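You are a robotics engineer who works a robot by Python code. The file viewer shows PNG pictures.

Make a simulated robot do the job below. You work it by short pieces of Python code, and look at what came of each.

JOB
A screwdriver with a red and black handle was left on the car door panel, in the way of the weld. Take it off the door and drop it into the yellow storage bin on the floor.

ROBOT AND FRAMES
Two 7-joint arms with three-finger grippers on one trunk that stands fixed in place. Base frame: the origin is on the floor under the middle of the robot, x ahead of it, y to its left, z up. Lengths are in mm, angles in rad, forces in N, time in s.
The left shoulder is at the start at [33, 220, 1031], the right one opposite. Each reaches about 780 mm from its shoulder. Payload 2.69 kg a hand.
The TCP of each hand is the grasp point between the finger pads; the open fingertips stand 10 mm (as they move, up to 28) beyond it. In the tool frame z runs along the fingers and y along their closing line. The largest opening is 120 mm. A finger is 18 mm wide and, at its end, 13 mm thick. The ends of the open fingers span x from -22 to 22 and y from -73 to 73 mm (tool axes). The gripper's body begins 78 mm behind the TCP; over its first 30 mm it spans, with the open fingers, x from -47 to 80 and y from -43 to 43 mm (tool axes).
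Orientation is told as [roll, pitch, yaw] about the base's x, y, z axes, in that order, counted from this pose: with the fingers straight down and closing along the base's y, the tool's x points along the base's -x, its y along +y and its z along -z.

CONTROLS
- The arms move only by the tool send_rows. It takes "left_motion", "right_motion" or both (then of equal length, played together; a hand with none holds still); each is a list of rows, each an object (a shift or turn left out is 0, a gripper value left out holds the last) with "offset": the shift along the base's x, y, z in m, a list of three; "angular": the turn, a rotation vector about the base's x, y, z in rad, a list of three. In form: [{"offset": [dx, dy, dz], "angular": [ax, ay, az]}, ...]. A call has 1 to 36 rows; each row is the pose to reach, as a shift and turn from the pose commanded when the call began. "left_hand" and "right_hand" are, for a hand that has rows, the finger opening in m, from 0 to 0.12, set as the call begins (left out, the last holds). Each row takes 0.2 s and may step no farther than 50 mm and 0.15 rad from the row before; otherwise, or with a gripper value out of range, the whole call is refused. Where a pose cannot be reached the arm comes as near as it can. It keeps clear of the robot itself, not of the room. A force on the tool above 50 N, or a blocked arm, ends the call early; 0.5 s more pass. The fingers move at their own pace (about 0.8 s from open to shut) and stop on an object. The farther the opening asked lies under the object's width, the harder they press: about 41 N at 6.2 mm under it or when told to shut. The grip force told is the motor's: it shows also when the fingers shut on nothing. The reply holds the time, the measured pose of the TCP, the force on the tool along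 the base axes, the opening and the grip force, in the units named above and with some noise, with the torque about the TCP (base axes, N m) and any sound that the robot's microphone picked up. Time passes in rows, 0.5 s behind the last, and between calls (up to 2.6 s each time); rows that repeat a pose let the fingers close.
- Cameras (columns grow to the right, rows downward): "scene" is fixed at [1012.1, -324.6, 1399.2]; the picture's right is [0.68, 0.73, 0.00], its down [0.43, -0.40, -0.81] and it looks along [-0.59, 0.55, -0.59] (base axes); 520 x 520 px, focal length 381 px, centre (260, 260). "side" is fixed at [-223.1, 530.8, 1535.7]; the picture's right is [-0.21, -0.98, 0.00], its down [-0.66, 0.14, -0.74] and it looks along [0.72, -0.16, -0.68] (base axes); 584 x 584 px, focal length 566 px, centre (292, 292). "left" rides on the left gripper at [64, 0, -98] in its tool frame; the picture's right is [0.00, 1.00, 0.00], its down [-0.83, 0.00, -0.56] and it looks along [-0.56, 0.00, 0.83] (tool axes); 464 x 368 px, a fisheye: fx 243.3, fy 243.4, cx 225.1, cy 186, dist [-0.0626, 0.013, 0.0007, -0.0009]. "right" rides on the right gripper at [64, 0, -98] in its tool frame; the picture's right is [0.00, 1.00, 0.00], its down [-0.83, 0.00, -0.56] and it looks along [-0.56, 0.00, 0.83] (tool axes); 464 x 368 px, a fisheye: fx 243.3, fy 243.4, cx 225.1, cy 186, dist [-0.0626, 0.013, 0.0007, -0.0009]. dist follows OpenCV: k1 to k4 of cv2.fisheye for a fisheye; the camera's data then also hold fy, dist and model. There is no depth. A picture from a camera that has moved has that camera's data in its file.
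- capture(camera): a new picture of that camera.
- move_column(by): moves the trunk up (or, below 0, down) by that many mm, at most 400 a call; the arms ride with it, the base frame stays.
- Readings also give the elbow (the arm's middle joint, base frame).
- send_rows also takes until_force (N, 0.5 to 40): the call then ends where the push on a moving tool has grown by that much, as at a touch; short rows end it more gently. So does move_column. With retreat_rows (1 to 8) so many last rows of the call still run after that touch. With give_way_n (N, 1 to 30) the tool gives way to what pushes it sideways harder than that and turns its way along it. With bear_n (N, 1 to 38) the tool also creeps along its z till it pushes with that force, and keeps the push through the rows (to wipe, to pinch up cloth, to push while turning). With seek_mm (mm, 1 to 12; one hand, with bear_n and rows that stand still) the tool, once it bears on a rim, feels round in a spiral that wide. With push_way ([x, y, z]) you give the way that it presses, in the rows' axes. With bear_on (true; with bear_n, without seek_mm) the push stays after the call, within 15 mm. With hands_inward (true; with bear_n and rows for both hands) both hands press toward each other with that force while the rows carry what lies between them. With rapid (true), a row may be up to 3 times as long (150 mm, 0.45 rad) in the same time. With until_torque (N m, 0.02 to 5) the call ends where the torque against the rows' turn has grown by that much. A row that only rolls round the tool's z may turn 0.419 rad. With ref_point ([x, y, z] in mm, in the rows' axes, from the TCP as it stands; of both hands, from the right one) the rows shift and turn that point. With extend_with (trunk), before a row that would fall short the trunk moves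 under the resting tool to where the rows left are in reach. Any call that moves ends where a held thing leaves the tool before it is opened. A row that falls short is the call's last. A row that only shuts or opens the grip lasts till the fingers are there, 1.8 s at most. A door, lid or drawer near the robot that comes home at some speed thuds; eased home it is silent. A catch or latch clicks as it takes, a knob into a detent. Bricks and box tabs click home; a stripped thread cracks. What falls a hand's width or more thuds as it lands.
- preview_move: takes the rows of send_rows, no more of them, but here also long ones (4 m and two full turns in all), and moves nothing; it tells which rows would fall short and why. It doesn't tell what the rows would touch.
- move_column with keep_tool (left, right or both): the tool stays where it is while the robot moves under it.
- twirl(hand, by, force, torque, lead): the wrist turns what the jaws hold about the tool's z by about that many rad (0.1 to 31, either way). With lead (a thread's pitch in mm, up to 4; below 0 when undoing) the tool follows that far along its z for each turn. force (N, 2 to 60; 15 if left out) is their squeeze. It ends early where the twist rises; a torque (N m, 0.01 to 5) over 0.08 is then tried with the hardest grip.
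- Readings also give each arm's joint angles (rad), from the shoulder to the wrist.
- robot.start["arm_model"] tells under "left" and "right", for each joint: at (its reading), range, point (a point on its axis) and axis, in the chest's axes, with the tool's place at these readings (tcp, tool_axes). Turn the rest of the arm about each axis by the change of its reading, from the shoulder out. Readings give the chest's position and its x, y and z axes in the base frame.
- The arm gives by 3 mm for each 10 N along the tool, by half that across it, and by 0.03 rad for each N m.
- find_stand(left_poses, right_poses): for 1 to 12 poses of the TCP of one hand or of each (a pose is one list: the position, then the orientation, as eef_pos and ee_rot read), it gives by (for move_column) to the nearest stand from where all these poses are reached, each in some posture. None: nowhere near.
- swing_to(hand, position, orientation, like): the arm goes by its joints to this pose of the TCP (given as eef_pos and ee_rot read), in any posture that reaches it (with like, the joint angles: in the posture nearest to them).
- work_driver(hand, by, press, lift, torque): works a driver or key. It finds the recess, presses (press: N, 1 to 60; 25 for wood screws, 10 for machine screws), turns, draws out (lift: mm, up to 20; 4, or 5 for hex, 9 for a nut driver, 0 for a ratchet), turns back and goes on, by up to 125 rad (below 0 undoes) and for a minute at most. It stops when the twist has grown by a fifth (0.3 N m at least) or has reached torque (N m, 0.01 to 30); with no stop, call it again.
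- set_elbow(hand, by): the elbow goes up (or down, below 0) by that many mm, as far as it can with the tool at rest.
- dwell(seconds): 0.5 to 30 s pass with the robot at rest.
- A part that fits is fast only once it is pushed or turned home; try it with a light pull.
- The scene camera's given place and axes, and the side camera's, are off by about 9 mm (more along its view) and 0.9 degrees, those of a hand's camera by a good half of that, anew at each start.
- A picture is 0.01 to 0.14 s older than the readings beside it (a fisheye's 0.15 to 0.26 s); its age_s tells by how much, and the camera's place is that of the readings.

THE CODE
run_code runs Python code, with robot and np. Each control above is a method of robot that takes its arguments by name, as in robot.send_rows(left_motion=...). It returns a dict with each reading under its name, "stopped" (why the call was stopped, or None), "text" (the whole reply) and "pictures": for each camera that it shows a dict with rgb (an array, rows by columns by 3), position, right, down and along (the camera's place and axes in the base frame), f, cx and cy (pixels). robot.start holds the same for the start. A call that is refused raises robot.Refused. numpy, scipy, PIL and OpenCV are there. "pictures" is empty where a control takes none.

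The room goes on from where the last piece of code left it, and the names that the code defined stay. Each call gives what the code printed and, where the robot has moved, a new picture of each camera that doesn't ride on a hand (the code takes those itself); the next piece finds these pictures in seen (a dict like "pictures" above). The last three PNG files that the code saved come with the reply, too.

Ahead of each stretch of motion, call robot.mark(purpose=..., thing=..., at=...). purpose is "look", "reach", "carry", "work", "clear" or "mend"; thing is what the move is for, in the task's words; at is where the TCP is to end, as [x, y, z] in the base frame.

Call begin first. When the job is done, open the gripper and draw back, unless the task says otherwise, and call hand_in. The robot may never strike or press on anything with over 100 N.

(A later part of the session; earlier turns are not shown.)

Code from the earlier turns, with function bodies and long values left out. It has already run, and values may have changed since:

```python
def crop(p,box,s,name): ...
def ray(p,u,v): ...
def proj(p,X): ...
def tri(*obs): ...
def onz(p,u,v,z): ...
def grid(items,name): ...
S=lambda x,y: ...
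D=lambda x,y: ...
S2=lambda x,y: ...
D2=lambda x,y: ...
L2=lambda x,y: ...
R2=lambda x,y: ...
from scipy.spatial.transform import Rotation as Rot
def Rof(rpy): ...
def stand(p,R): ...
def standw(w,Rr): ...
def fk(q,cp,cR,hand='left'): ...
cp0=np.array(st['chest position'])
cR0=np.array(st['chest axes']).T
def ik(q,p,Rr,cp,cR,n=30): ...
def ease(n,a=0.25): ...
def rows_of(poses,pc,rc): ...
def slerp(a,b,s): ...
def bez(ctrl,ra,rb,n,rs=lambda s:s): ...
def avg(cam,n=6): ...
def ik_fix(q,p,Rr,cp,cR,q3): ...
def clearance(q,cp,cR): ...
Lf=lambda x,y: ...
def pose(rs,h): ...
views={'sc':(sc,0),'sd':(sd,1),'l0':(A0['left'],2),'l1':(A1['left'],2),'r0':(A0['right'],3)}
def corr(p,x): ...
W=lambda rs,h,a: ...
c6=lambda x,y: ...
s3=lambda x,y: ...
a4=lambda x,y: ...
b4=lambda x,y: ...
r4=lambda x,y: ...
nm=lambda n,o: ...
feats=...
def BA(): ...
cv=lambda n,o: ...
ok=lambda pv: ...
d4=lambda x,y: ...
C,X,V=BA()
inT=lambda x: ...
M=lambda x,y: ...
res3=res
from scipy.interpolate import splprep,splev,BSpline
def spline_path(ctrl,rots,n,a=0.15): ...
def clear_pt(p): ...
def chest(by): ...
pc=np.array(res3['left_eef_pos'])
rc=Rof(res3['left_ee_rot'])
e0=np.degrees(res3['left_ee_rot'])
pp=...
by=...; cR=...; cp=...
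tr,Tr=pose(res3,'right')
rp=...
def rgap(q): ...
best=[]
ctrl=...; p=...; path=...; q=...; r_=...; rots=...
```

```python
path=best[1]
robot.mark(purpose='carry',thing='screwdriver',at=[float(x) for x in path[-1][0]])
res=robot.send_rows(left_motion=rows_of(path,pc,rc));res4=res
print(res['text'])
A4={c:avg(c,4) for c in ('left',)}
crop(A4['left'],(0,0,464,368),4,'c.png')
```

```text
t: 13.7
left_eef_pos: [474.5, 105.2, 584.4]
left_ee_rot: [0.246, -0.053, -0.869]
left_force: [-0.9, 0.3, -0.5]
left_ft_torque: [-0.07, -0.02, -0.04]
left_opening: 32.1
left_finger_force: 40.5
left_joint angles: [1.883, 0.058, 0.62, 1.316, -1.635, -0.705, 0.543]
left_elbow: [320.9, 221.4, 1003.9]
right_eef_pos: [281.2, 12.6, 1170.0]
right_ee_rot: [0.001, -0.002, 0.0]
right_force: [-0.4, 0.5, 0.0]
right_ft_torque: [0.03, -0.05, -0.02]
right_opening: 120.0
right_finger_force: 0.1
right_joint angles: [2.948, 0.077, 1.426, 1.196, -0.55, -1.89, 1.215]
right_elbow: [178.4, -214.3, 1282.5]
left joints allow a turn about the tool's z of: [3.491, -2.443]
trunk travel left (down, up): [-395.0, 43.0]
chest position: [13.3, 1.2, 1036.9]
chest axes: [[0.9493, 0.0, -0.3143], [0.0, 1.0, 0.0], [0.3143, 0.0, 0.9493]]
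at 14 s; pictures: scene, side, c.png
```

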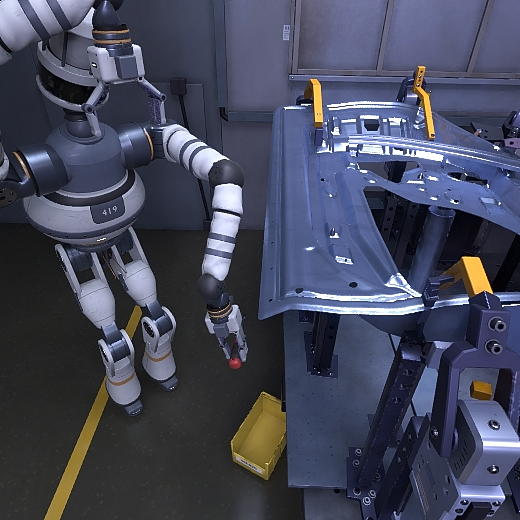

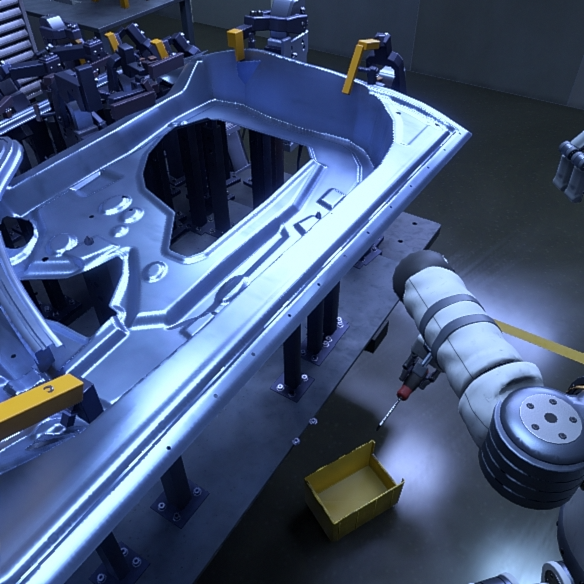

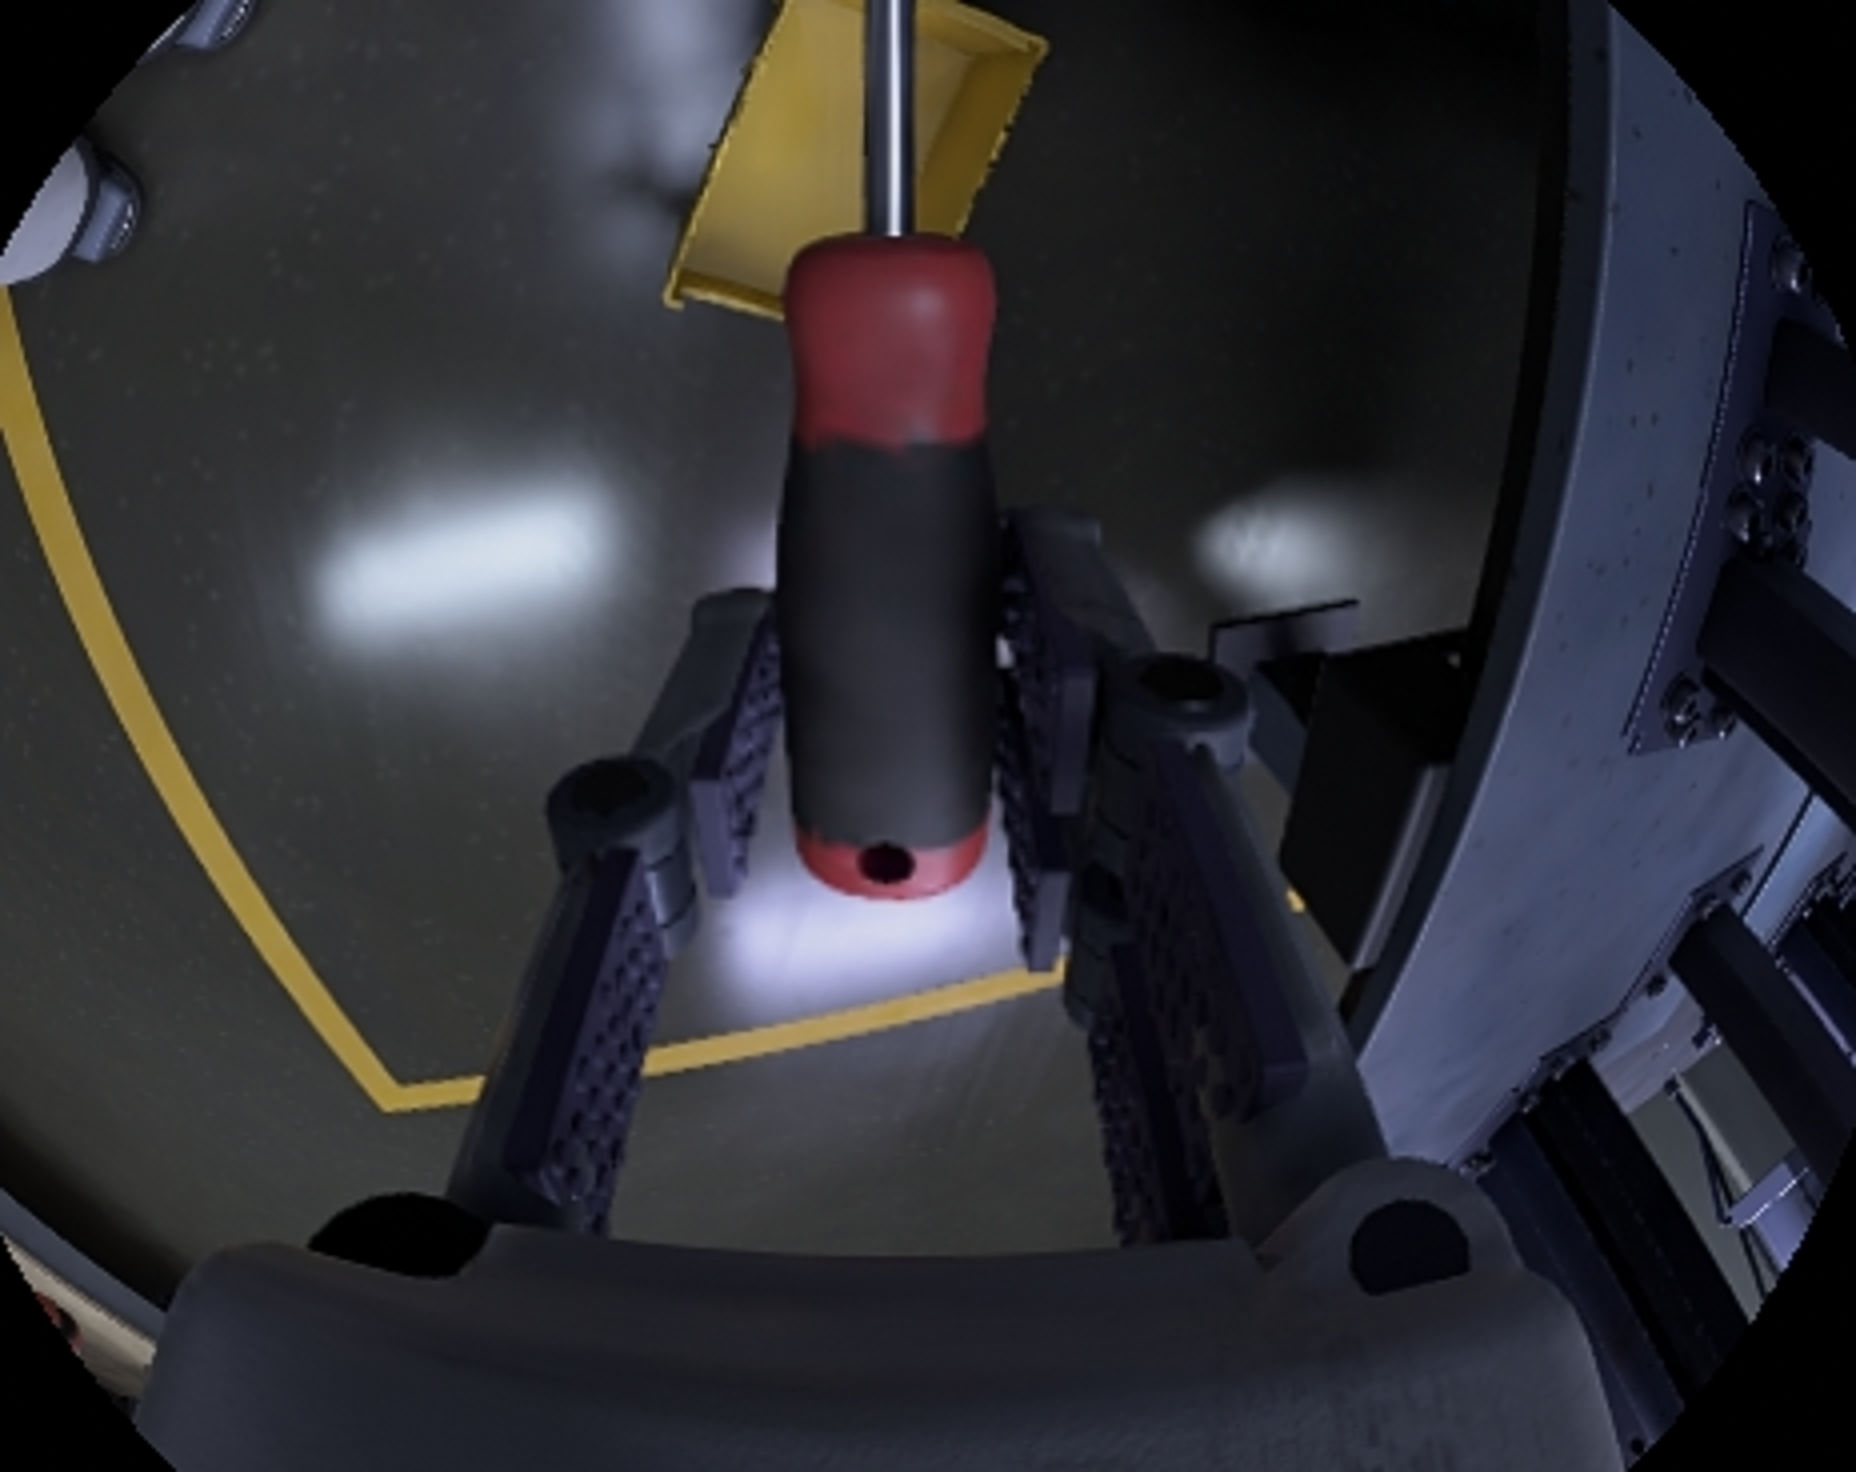

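```python
views['l4']=(A4['left'],2);f4=lambda x,y:('l4',x/4,y/4)
feats['bBF'].append(f4(1044,44));feats['bFN'].append(f4(669,301));feats['line'].append(f4(393,1098))
C,X,V=BA()
for n in ('bBN','bBF','bFN','bFF','line','plate','bolt2'):print(n,X[n],[round(float(np.linalg.norm(proj(V[v],X[n])-[a,b])),1) for v,a,b in feats[n]])
print('plate edge',[onz(V['l4'],u/4,v/4,570) for u,v in ((1612,100),(1560,520),(1420,950))])
t,T=pose(res4,'left');print('tip',T.T@(X['hole']-t), pose(res3,'left')[1].T@(tri(cv('sd',D(110,725)),cv('sc',S(303,265)))[0]-pose(res3,'left')[0]))
def clear_pt(p):
    s=(p[0]+p[1])/2**.5
    return np.hypot(max(0,682/2**.5-s),max(0,p[2]-1025,1000-p[2])),np.hypot(max(0,765/2**.5-s),max(0,p[2]-575,500-p[2]))
for BY,lean,zt in ((-370,15,75),(-370,22,75),(-350,20,80),(-340,22,85),(-320,24,95)):
    q=np.array(res4['left_joint angles']);r_=Rof(res4['left_ee_rot']);cl=[]
    for by in np.linspace(0,BY,20):
        cp,cR=chest(by);q,e=ik(q,t+[0,0,by],r_,cp,cR);cl.append(list(clearance(q,cp,cR).values()))
    print(BY,lean,np.min(cl,axis=0),fk(q,cp,cR)[2][3].round());cl=[]
    for p2,r2 in spline_path([t+[0,0,BY],(530,160,215),(533,160,zt)],[(14,-3,-50),(lean,-5,-50),(lean,-5,-50)],10):
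        q,e=ik(q,p2,r2,cp,cR);cl.append(list(clearance(q,cp,cR).values()))
    print('    ',np.min(cl,axis=0),q.round(2),round(e,1),fk(q,cp,cR)[2][3].round())
```

```text
rms 0.7256470046242075 3.239840984583253
[[ 0.9  0.3 -1.5 -0.7  0.7 -0.8]
 [-0.5 -0.1 -0.8 -0.1 -0.   0.4]
 [ 0.6 -0.6 -0.8 -1.3 -1.6 -0.8]
 [ 0.7  0.4  1.9  0.3  0.1 -0.8]]
bBN [401.8 289.1 126.9] [0.4, 0.3, 0.6, 0.1]
bBF [538.1 333.1 130.6] [0.4, 1.1, 1.3, 0.3]
bFN [471.8  73.8 130.3] [0.5, 0.2, 0.4, 1.6, 0.5]
bFF [611.6 116.8 130.9] [0.9, 0.0, 1.0, 0.5]
line [ 670.9 -919.6    0. ] [0.6, 0.3, 0.5]
plate [813.5 -37.9 570.4] [0.6, 0.3, 0.4]
bolt2 [417.6 350.9 571.7] [0.1, 0.2, 0.1]
plate edge [array([506.2, 269.8, 570. ]), array([566.4, 209.6, 570. ]), array([658.9, 121.6, 570. ])]
tip [ 207.53388074  397.97945091 -321.11652869] [162.14822273   0.87059842  16.49836126]
-370 15 [ 30  34  96  99 108] [414. 240. 645.]
     [ 16  19 114 224 320] [ 1.96  0.08  0.55  0.96 -1.9  -0.5   0.62] 0.0 [379. 230. 521.]
-370 22 [ 30  34  96  99 108] [414. 240. 645.]
     [ 22  26 129 226 320] [ 1.95  0.04  0.52  1.   -2.13 -0.6   0.89] 0.0 [377. 218. 517.]
-350 20 [ 30  34  96  99 108] [410. 238. 666.]
     [ 31  33 120 213 306] [ 1.86  0.03  0.53  0.85 -2.   -0.53  0.73] 0.0 [363. 213. 521.]
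-340 22 [ 30  34  96  99 108] [408. 238. 676.]
     [ 38  40 122 208 297] [ 1.81  0.    0.52  0.8  -2.03 -0.55  0.75] 0.0 [355. 207. 523.]
-320 24 [ 30  34  96  99 108] [404. 237. 696.]
     [ 52  52 122 193 280] [ 1.71 -0.04  0.52  0.67 -2.01 -0.55  0.71] 0.1 [338. 196. 527.]
at 14 s; pictures: none, as the robot has not moved
```

```python
robot.mark(purpose='carry',thing='screwdriver',at=[474.5,105.2,234.4])
res=robot.move_column(by=-350);res5=res
print(res['text'])
A5={c:avg(c,4) for c in ('left','scene','side','right')}
grid([(A5['left'],(0,0,464,368),2),(A5['right'],(0,0,464,368),2)],'c.png')
grid([(A5['scene'],(190,340,310,490),6),(A5['side'],(290,380,460,550),6)],'b.png')
```

```text
t: 14.9
left_eef_pos: [475.6, 104.7, 540.9]
left_ee_rot: [0.248, -0.053, -0.871]
left_force: [0.0, 0.4, -1.3]
left_ft_torque: [-0.06, -0.08, -0.01]
left_opening: 32.1
left_finger_force: 40.4
left_joint angles: [2.051, 0.082, 0.628, 1.431, -1.723, -0.723, 0.654]
left_elbow: [343.2, 229.9, 965.4]
right_eef_pos: [308.0, 12.7, 1093.4]
right_ee_rot: [-0.002, 0.106, -0.001]
right_force: [-0.2, -1.1, 0.6]
right_ft_torque: [-0.03, 0.01, -0.01]
right_opening: 120.0
right_finger_force: 0.0
right_joint angles: [2.964, 0.079, 1.456, 1.199, -0.564, -1.902, 1.237]
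right_elbow: [226.3, -215.0, 1212.3]
right hand out of reach, approached as far as the arm can: row 1 (row 1: the arm would meet the robot's body; short by 304.0 mm and 0.0 rad)
trunk travel left (down, up): [-349.0, 89.0]
chest position: [32.2, -0.8, 986.6]
chest axes: [[0.9003, 0.0, -0.4353], [0.0, 1.0, 0.0], [0.4353, 0.0, 0.9003]]
the right hand was carried 28.0 mm aside
at 15 s; pictures: scene, side, c.png, b.png
```

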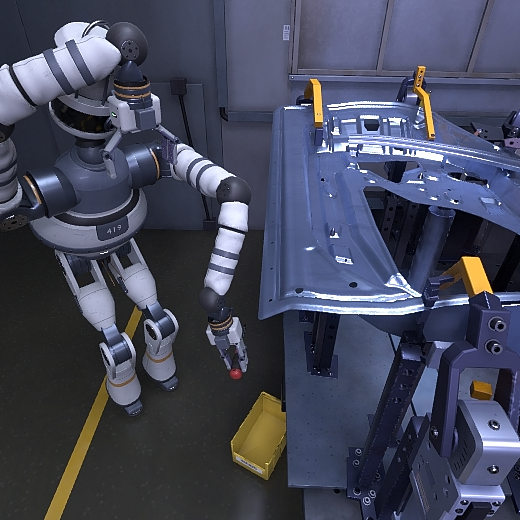

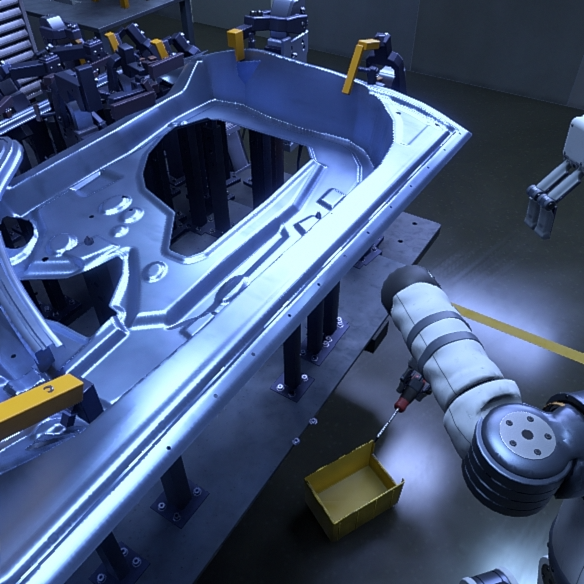

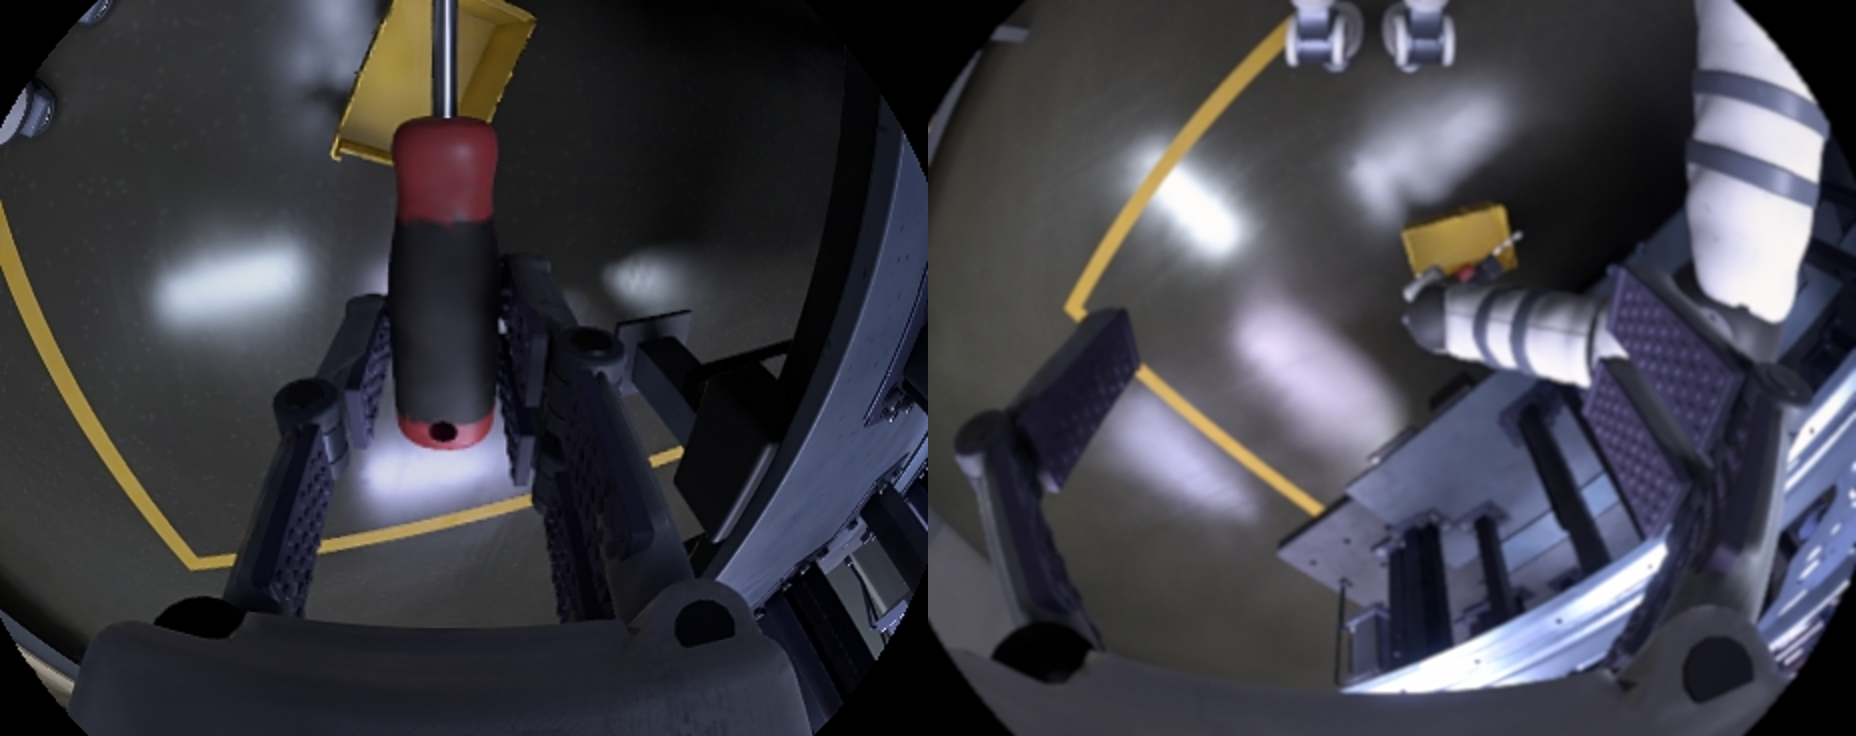

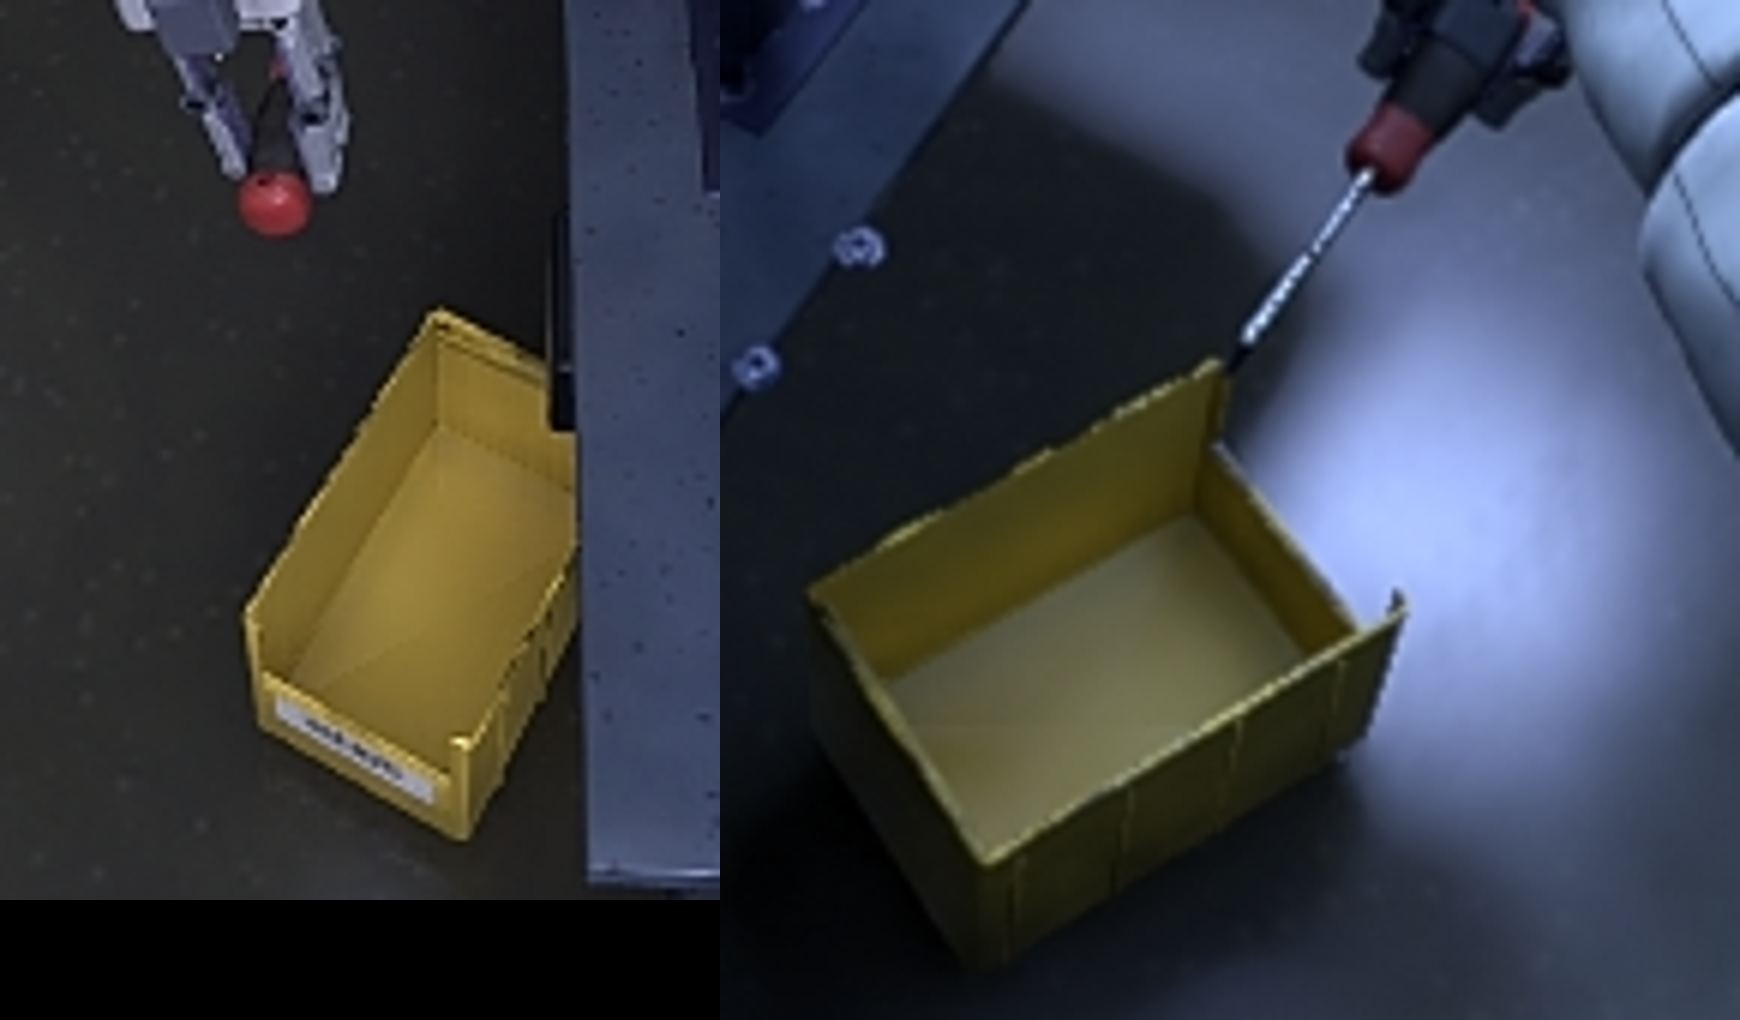

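```python
prc=np.array(res5['right_eef_pos']);rrc=Rof(res5['right_ee_rot']);er=np.degrees(res5['right_ee_rot'])
cp5=np.array(res5['chest position']);cR5=np.array(res5['chest axes']).T
rpath=spline_path([prc,(420,-110,1050),(440,-240,850),(420,-250,660)],[er,(0,0,0),(0,-4,0),(0,-6,0)],16,0.2)
print(robot.preview_move(right_motion=rows_of(rpath,prc,rrc))['text'],max(np.linalg.norm(np.diff([p for p,_ in rpath],axis=0),axis=1)))
fkL=fk
fk=lambda q,cp,cR:fkL(q,cp,cR,'right')
def chest(by):
    sx=np.interp(-by,[0,50,100,200,300,400],[33,50,65,88,108,120]);pt=np.interp(-by,[0,50,400],[0.32,0.45,1.25])
    cR=Rot.from_euler('y',pt).as_matrix();return np.array([sx,0,1031+by*1.04])-cR@[20,0,0],cR
try:
    q=np.array(res5['right_joint angles'])
    for i,(p,r_) in enumerate(rpath):
        q,e=ik(q,p,r_,cp5,cR5)
        if i%3==0:print(p.round(),q.round(2),round(e,1),fk(q,cp5,cR5)[2][3].round())
    for by in range(-75,-351,-25):
        cp,cR=chest(by);q,e=ik(q,p+[0,0,by+46],r_,cp,cR)
    print(q.round(2),e,fk(q,cp,cR)[2][3].round())
finally: fk=fkL
```

```text
every row is in reach 43.424715802215026
[ 312.    8. 1092.] [ 2.96  0.09  1.45  1.2  -0.57 -1.9   1.23] 0.1 [ 226. -219. 1212.]
[ 365.  -62. 1049.] [ 2.88  0.31  1.37  1.4  -0.74 -1.81  1.11] 0.0 [ 241. -283. 1191.]
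[ 407. -144.  958.] [ 2.77  0.59  1.25  1.69 -0.97 -1.62  1.02] 0.0 [ 245. -360. 1146.]
[ 425. -206.  845.] [ 2.62  0.8   1.1   1.9  -1.24 -1.4   0.98] 0.0 [ 240. -412. 1092.]
[ 425. -243.  720.] [ 2.41  0.9   0.94  1.97 -1.55 -1.14  1.01] 0.0 [ 241. -435. 1037.]
[ 420. -250.  660.] [ 2.28  0.89  0.88  1.95 -1.7  -1.01  1.06] 0.1 [ 249. -433. 1012.]
[ 2.8   1.1   1.09  2.23 -1.88 -1.2   1.18] 0.0026723403374999824 [ 269. -469.  669.]
at 15 s; pictures: scene, side
```

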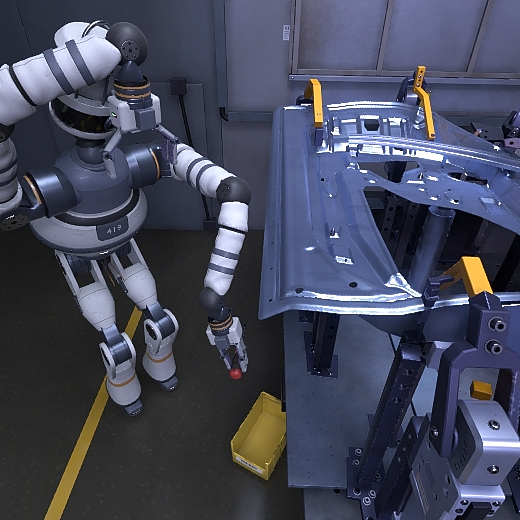

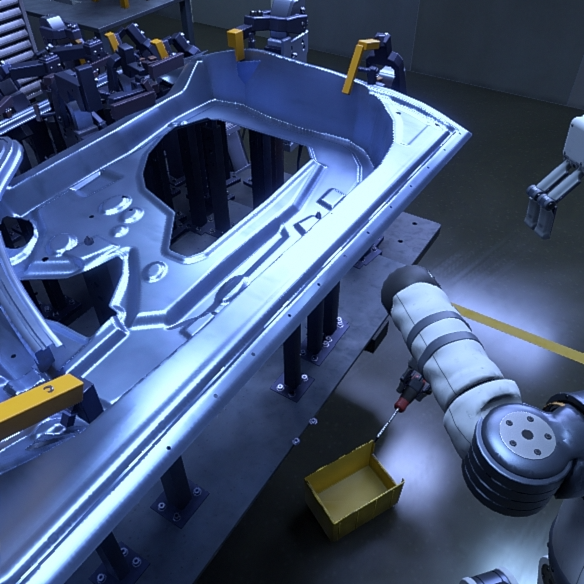

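```python
t5=np.array(res5['left_eef_pos']);r5=Rof(res5['left_ee_rot']);e5=np.degrees(res5['left_ee_rot'])
for tgt,rot in ((t5,e5),((490,105,500),(17,-4,-50)),((505,100,500),(20,-5,-50))):
    q=np.array(res5['left_joint angles']);cl=[];tgt=np.array(tgt,float);r_=Rof(np.radians(rot))
    for s in np.linspace(0.2,1,5):
        q,e=ik(q,t5+(tgt-t5)*s,slerp(r5,r_,s),cp5,cR5);cl.append(list(clearance(q,cp5,cR5).values()))
    for by in np.linspace(-50,-350,16):
        cp,cR=chest(by);q,e=ik(q,tgt+[0,0,by+46],r_,cp,cR);cl.append(list(clearance(q,cp,cR).values()))
    print(np.min(cl,axis=0),q.round(2),fk(q,cp,cR)[2][3].round());cl=[]
    for p2,r2 in spline_path([tgt+[0,0,-304],(533,160,200),(533,160,170),(533,160,80)],[rot]+[(20,-5,-50)]*3,10):
        q,e=ik(q,p2,r2,cp,cR);cl.append(list(clearance(q,cp,cR).values()))
    print('    ',np.min(cl,axis=0),q.round(2),round(e,1),fk(q,cp,cR)[2][3].round())
```

```text
[ 26  30  95  98 108] [ 2.73  0.18  0.72  1.73 -2.   -0.88  0.94] [404. 255. 653.]
     [ 20  24 117 213 304] [ 2.25  0.08  0.62  0.93 -2.07 -0.59  0.72] 0.0 [365. 226. 517.]
[ 31  35  88  88 100] [ 2.62  0.12  0.67  1.57 -2.08 -0.84  0.97] [402. 237. 620.]
     [ 22  26 124 232 330] [ 2.25  0.07  0.59  0.93 -2.06 -0.58  0.73] 0.0 [366. 224. 518.]
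[33 37 84 80 93] [ 2.61  0.07  0.66  1.52 -2.1  -0.85  1.01] [402. 225. 618.]
     [ 24  28 126 233 329] [ 2.26  0.06  0.58  0.93 -2.05 -0.57  0.74] 0.0 [366. 223. 519.]
at 15 s; pictures: none, as the robot has not moved
```

```python
robot.mark(purpose='clear',thing='right hand, to let the trunk bow to the yellow storage bin',at=[420,-250,660])
res=robot.send_rows(right_motion=rows_of(rpath,prc,rrc))
print(res['text'])
if res['stopped'] is None and np.linalg.norm(np.array(res['right_eef_pos'])-[420,-250,660])<45:
    robot.mark(purpose='carry',thing='screwdriver',at=[475.6,104.7,241])
    res=robot.move_column(by=-300)
    print(res['text'])
res6=res
A6={c:avg(c,4) for c in ('left','scene','side','right')}
grid([(A6['left'],(0,0,464,368),2),(A6['right'],(0,0,464,368),2)],'c.png')
grid([(A6['scene'],(190,340,310,490),6),(A6['side'],(290,380,460,550),6)],'b.png')
```

```text
t: 18.5
left_eef_pos: [474.1, 105.2, 540.0]
left_ee_rot: [0.248, -0.053, -0.871]
left_force: [0.5, 0.1, -0.8]
left_ft_torque: [0.0, -0.01, -0.02]
left_opening: 32.1
left_finger_force: 40.7
left_joint angles: [2.049, 0.082, 0.625, 1.435, -1.724, -0.721, 0.658]
left_elbow: [343.2, 229.9, 965.4]
right_eef_pos: [420.4, -250.4, 659.4]
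right_ee_rot: [0.001, -0.101, -0.001]
right_force: [-0.3, -0.6, 0.0]
right_ft_torque: [0.01, 0.0, 0.0]
right_opening: 120.0
right_finger_force: 0.0
right_joint angles: [2.272, 0.892, 0.883, 1.943, -1.696, -1.007, 1.056]
right_elbow: [246.3, -433.5, 1010.6]
right joints allow a turn about the tool's z of: [1.92, -4.014]
trunk travel left (down, up): [-349.0, 89.0]
chest position: [32.1, -0.8, 986.5]
chest axes: [[0.9003, 0.0, -0.4353], [0.0, 1.0, 0.0], [0.4353, 0.0, 0.9003]]
t: 22.6
left_eef_pos: [473.5, 106.0, 259.8]
left_ee_rot: [0.239, -0.04, -0.869]
left_force: [0.3, 0.0, -0.3]
left_ft_torque: [-0.03, -0.01, -0.01]
left_opening: 0.0
left_finger_force: 33.1
left_joint angles: [2.573, -0.264, 0.236, 1.686, -1.77, -0.361, 1.18]
left_elbow: [390.6, 139.4, 733.5]
right_eef_pos: [419.7, -250.8, 379.8]
right_ee_rot: [0.007, -0.093, -0.001]
right_force: [0.3, -0.4, 0.5]
right_ft_torque: [0.01, -0.01, 0.02]
right_opening: 120.0
right_finger_force: 0.1
right_joint angles: [2.92, 0.768, 0.422, 2.194, -1.773, -0.723, 1.319]
right_elbow: [310.8, -414.2, 797.0]
trunk travel left (down, up): [-80.0, 357.0]
chest position: [98.5, 1.0, 716.3]
chest axes: [[0.7046, 0.0001, -0.7096], [0.0, 1.0, 0.0002], [0.7096, -0.0002, 0.7046]]
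stopped: the held thing left the tool; the commanded pose is now the measured one
at 23 s; pictures: scene, side, c.png, b.png
```

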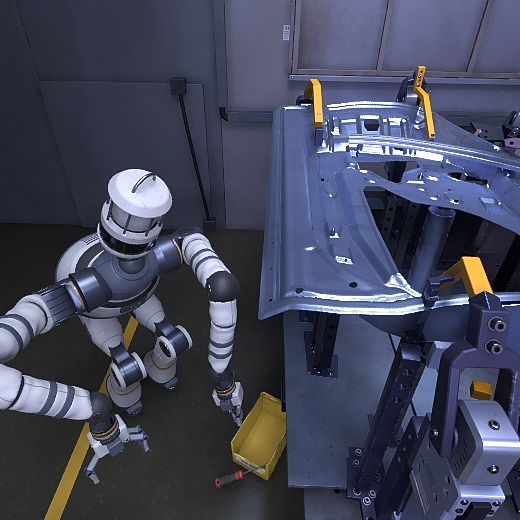

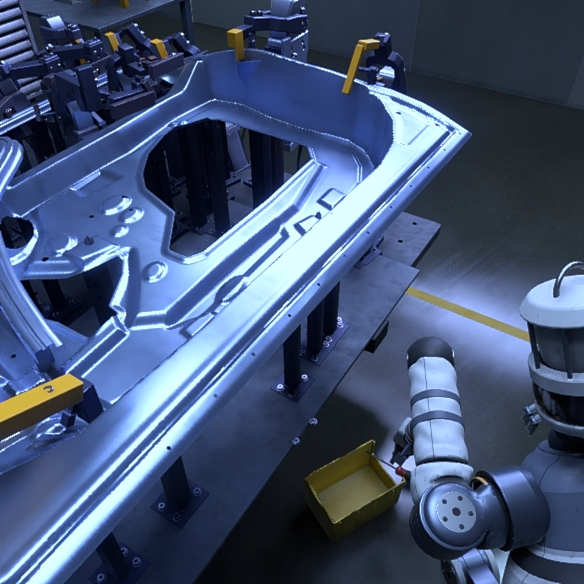

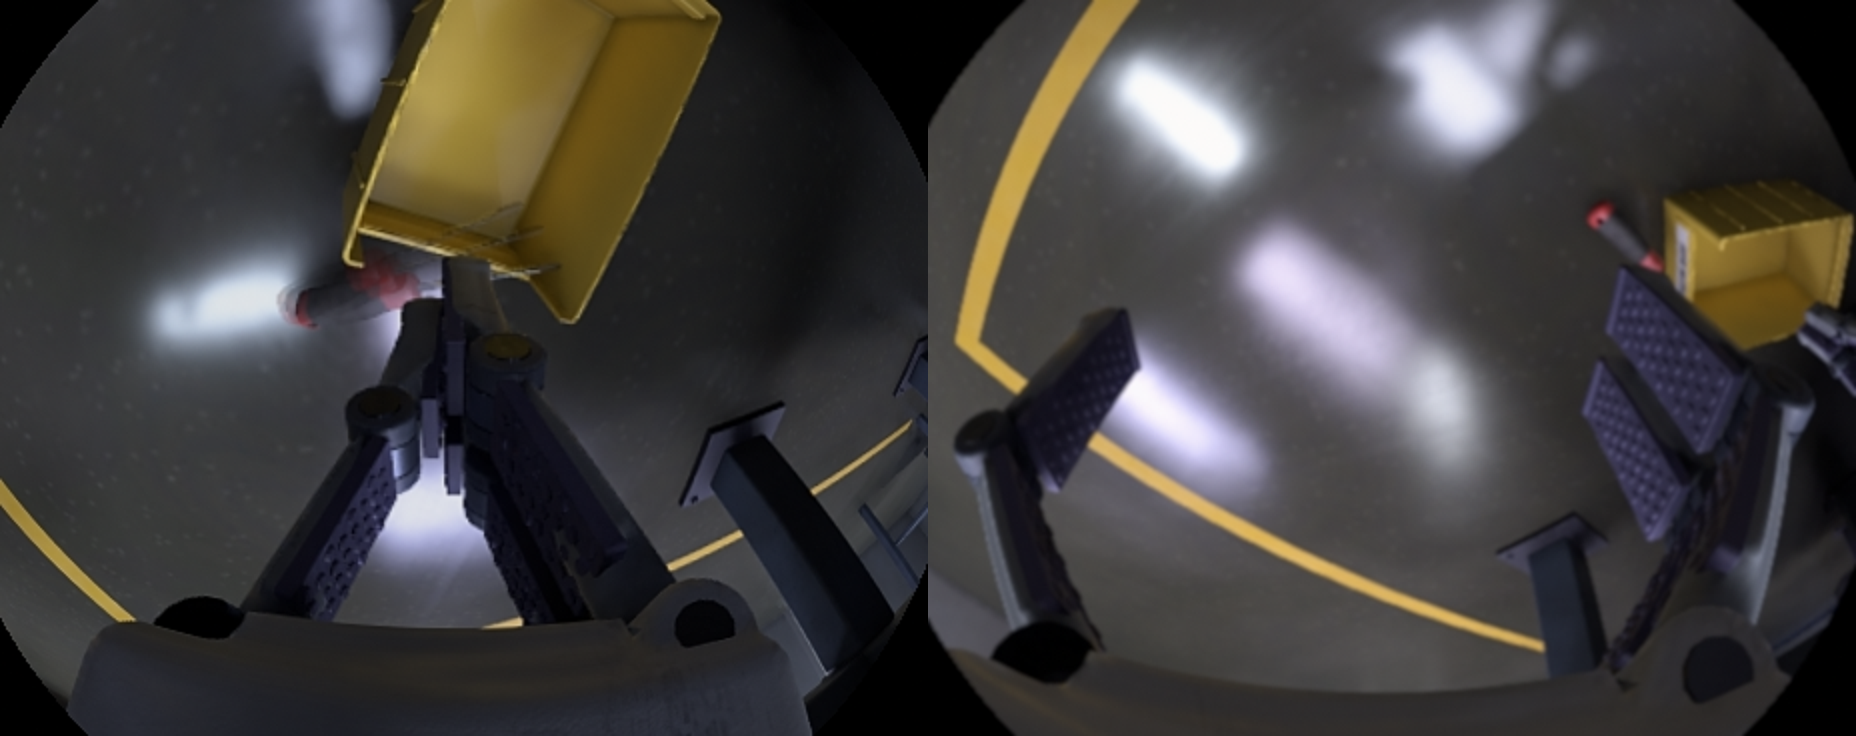

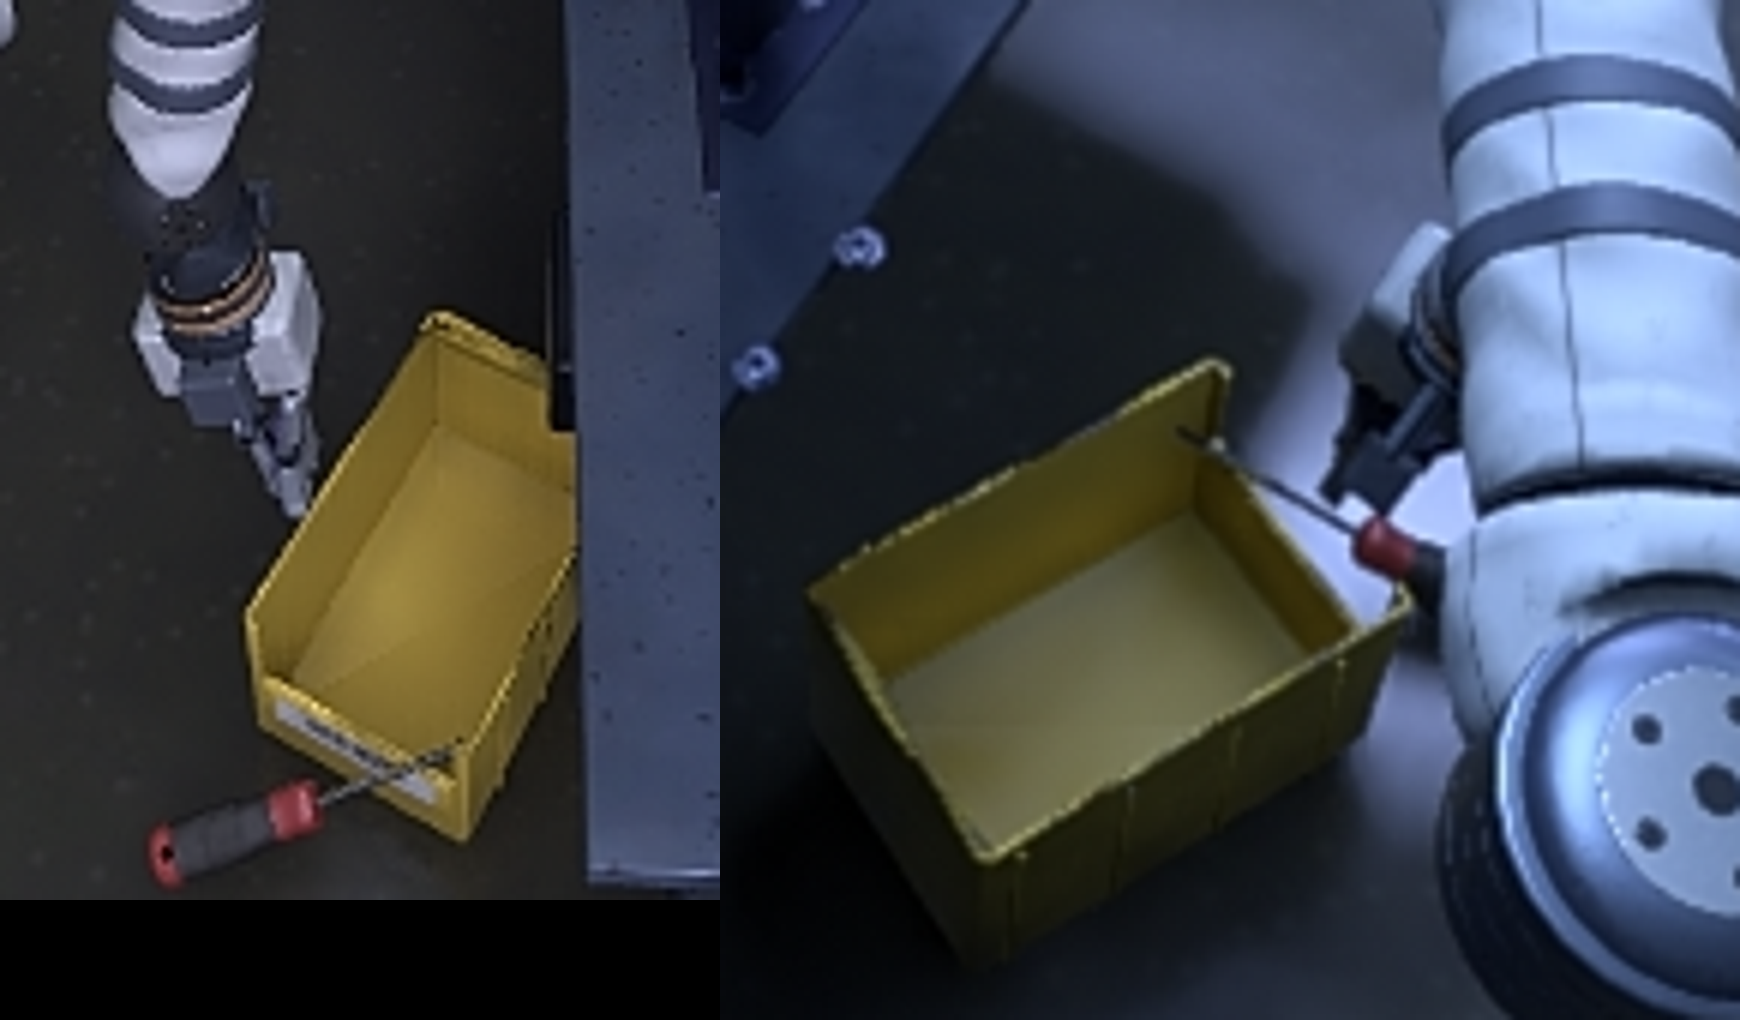

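```python
A7={c:avg(c,4) for c in ('left','scene','side','right')}
grid([(A7['left'],(125,90,305,190),7)],'a.png')
grid([(A7['scene'],(205,450,285,500),12),(A7['side'],(360,435,430,495),12)],'b.png')
grid([(A7['right'],(315,80,415,160),9)],'c.png')
B7=avg('left',2);print(np.abs(B7['rgb']-A7['left']['rgb'])[120:175,135:290].mean(),np.abs(B7['rgb']-A7['left']['rgb'])[20:75,135:290].mean())
```

```text
2.578201368523949 3.6145161290322583
at 23 s; pictures: a.png, b.png, c.png
```

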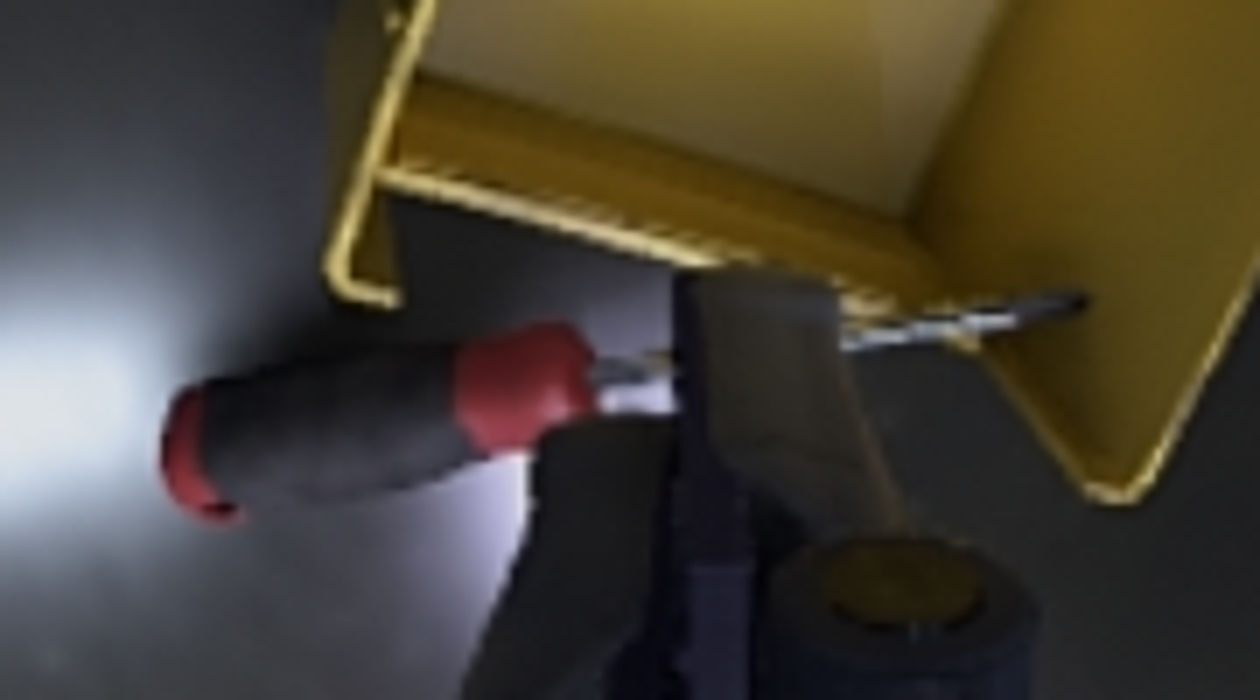

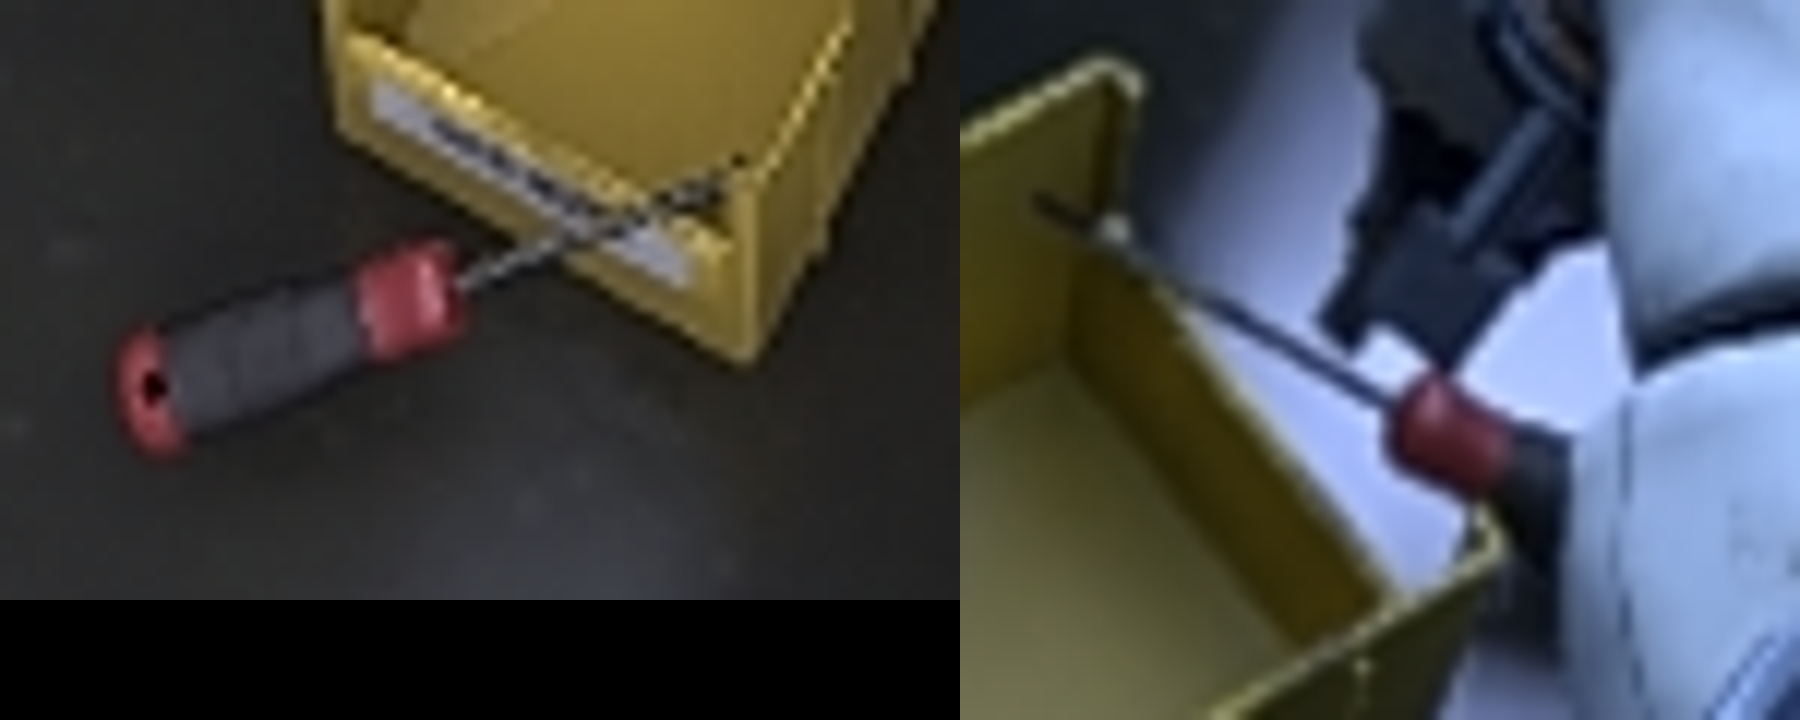

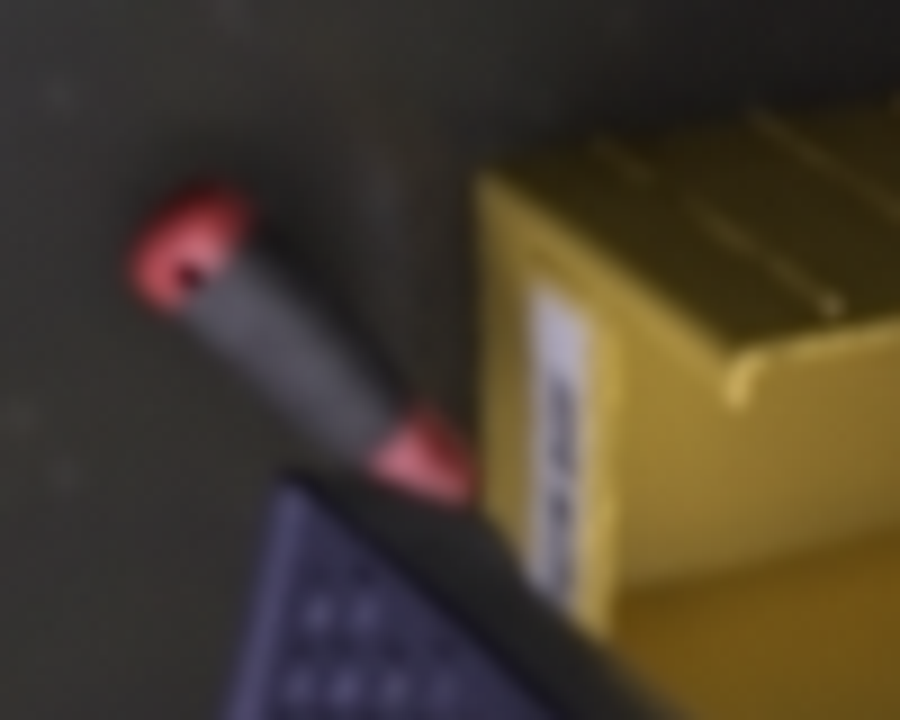

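```python
views['l7']=(A7['left'],2);views['r7']=(A7['right'],3)
l7=lambda x,y:('l7',125+x/7,90+y/7);s7=lambda x,y:('sc',205+x/12,450+y/12);d7=lambda x,y:('sd',360+(x-960)/12,435+y/12);r7=lambda x,y:('r7',315+x/9,80+y/9)
feats['n_hole']=[l7(222,508),s7(153,387),r7(188,277)]
feats['n_collar']=[l7(522,388),s7(412,302),d7(1447,438),r7(425,465)]
feats['n_tip']=[l7(1087,300),d7(1033,200),s7(752,160)]
feats['n_mid']=[l7(330,425),s7(265,355),r7(290,355)]
feats['n_butt']=[l7(215,448),s7(165,392),r7(198,258)]
feats['bFN']+=[l7(333,285),r7(737,355)];feats['bFF']+=[l7(1132,497)];feats['bBF']+=[('l7',719/2,16/2)]
feats['lipN']=[l7(382,177),s7(348,35),r7(612,312)]
feats['lipF']=[l7(965,340),s7(722,245),d7(1115,222)]
feats['botFF']=[l7(905,215),d7(1068,365)]
feats['botBF']=[('l7',616/2,17/2),nm('sd',D2(925,545))]
del feats['botBF']
C,X,V=BA()
for n in X:
    if n[:2] in('n_','bB','bF','li','bo'):print(n,X[n],[round(float(np.linalg.norm(proj(V[v],X[n])-[a,b])),1) for v,a,b in feats[n]])
u=X['n_tip']-X['n_butt'];print(np.linalg.norm(u),u/np.linalg.norm(u),np.degrees(np.arctan2(u[1],u[0])))
print(onz(V['l7'],616/2,17/2,4),onz(V['sc'],*S2(425,247)[1:],4))
```

```text
rms 0.8330929785660395 4.061018789943111
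[[ 0.7  0.1 -1.6 -0.9  0.9 -0.9]
 [-0.3 -0.5 -0.9 -0.4 -0.2  0.6]
 [ 0.6 -0.7 -0.8 -1.2 -1.4 -0.7]
 [ 0.6  0.3  1.8  0.7  0.4 -1.1]]
bolt1 [380.1 396.2 567.4] [0.2, 0.1, 0.4]
bolt2 [416.5 352.4 570.2] [0.2, 0.2, 0.3]
line [ 670.1 -916.2    0. ] [0.4, 0.1, 0.3]
bBN [400.8 291.5 121.1] [0.5, 0.3, 0.8, 0.4]
bBF [539.7 335.8 123.5] [0.8, 1.2, 1.0, 0.2, 0.1]
bFN [473.   72.8 121. ] [1.8, 0.4, 0.4, 1.2, 0.9, 0.9, 1.1]
bFF [611.1 118.7 123.5] [0.8, 0.3, 1.0, 0.4, 0.1]
n_hole [508.1 -16.4  25. ] [0.2, 0.9, 0.6]
n_collar [541.5  49.4  42.8] [0.5, 0.9, 0.4, 0.6]
n_tip [600.3 138.2  86.8] [0.5, 0.3, 2.3]
n_mid [519.4  13.8  24.7] [1.1, 0.3, 2.4]
n_butt [503.8 -10.1  12.4] [0.9, 0.2, 1.7]
lipN [483.8  76.9  67.1] [0.3, 0.0, 0.6]
lipF [600.2 115.5  65.7] [0.5, 0.3, 0.9]
botFF [596.5 124.4  16.5] [0.2, 0.4]
191.9387923271374 [0.50276444 0.77264214 0.38762357] 56.947623706601696
[538.6 333.3   4. ] [408.6 291.3   4. ]
at 23 s; pictures: none, as the robot has not moved
```

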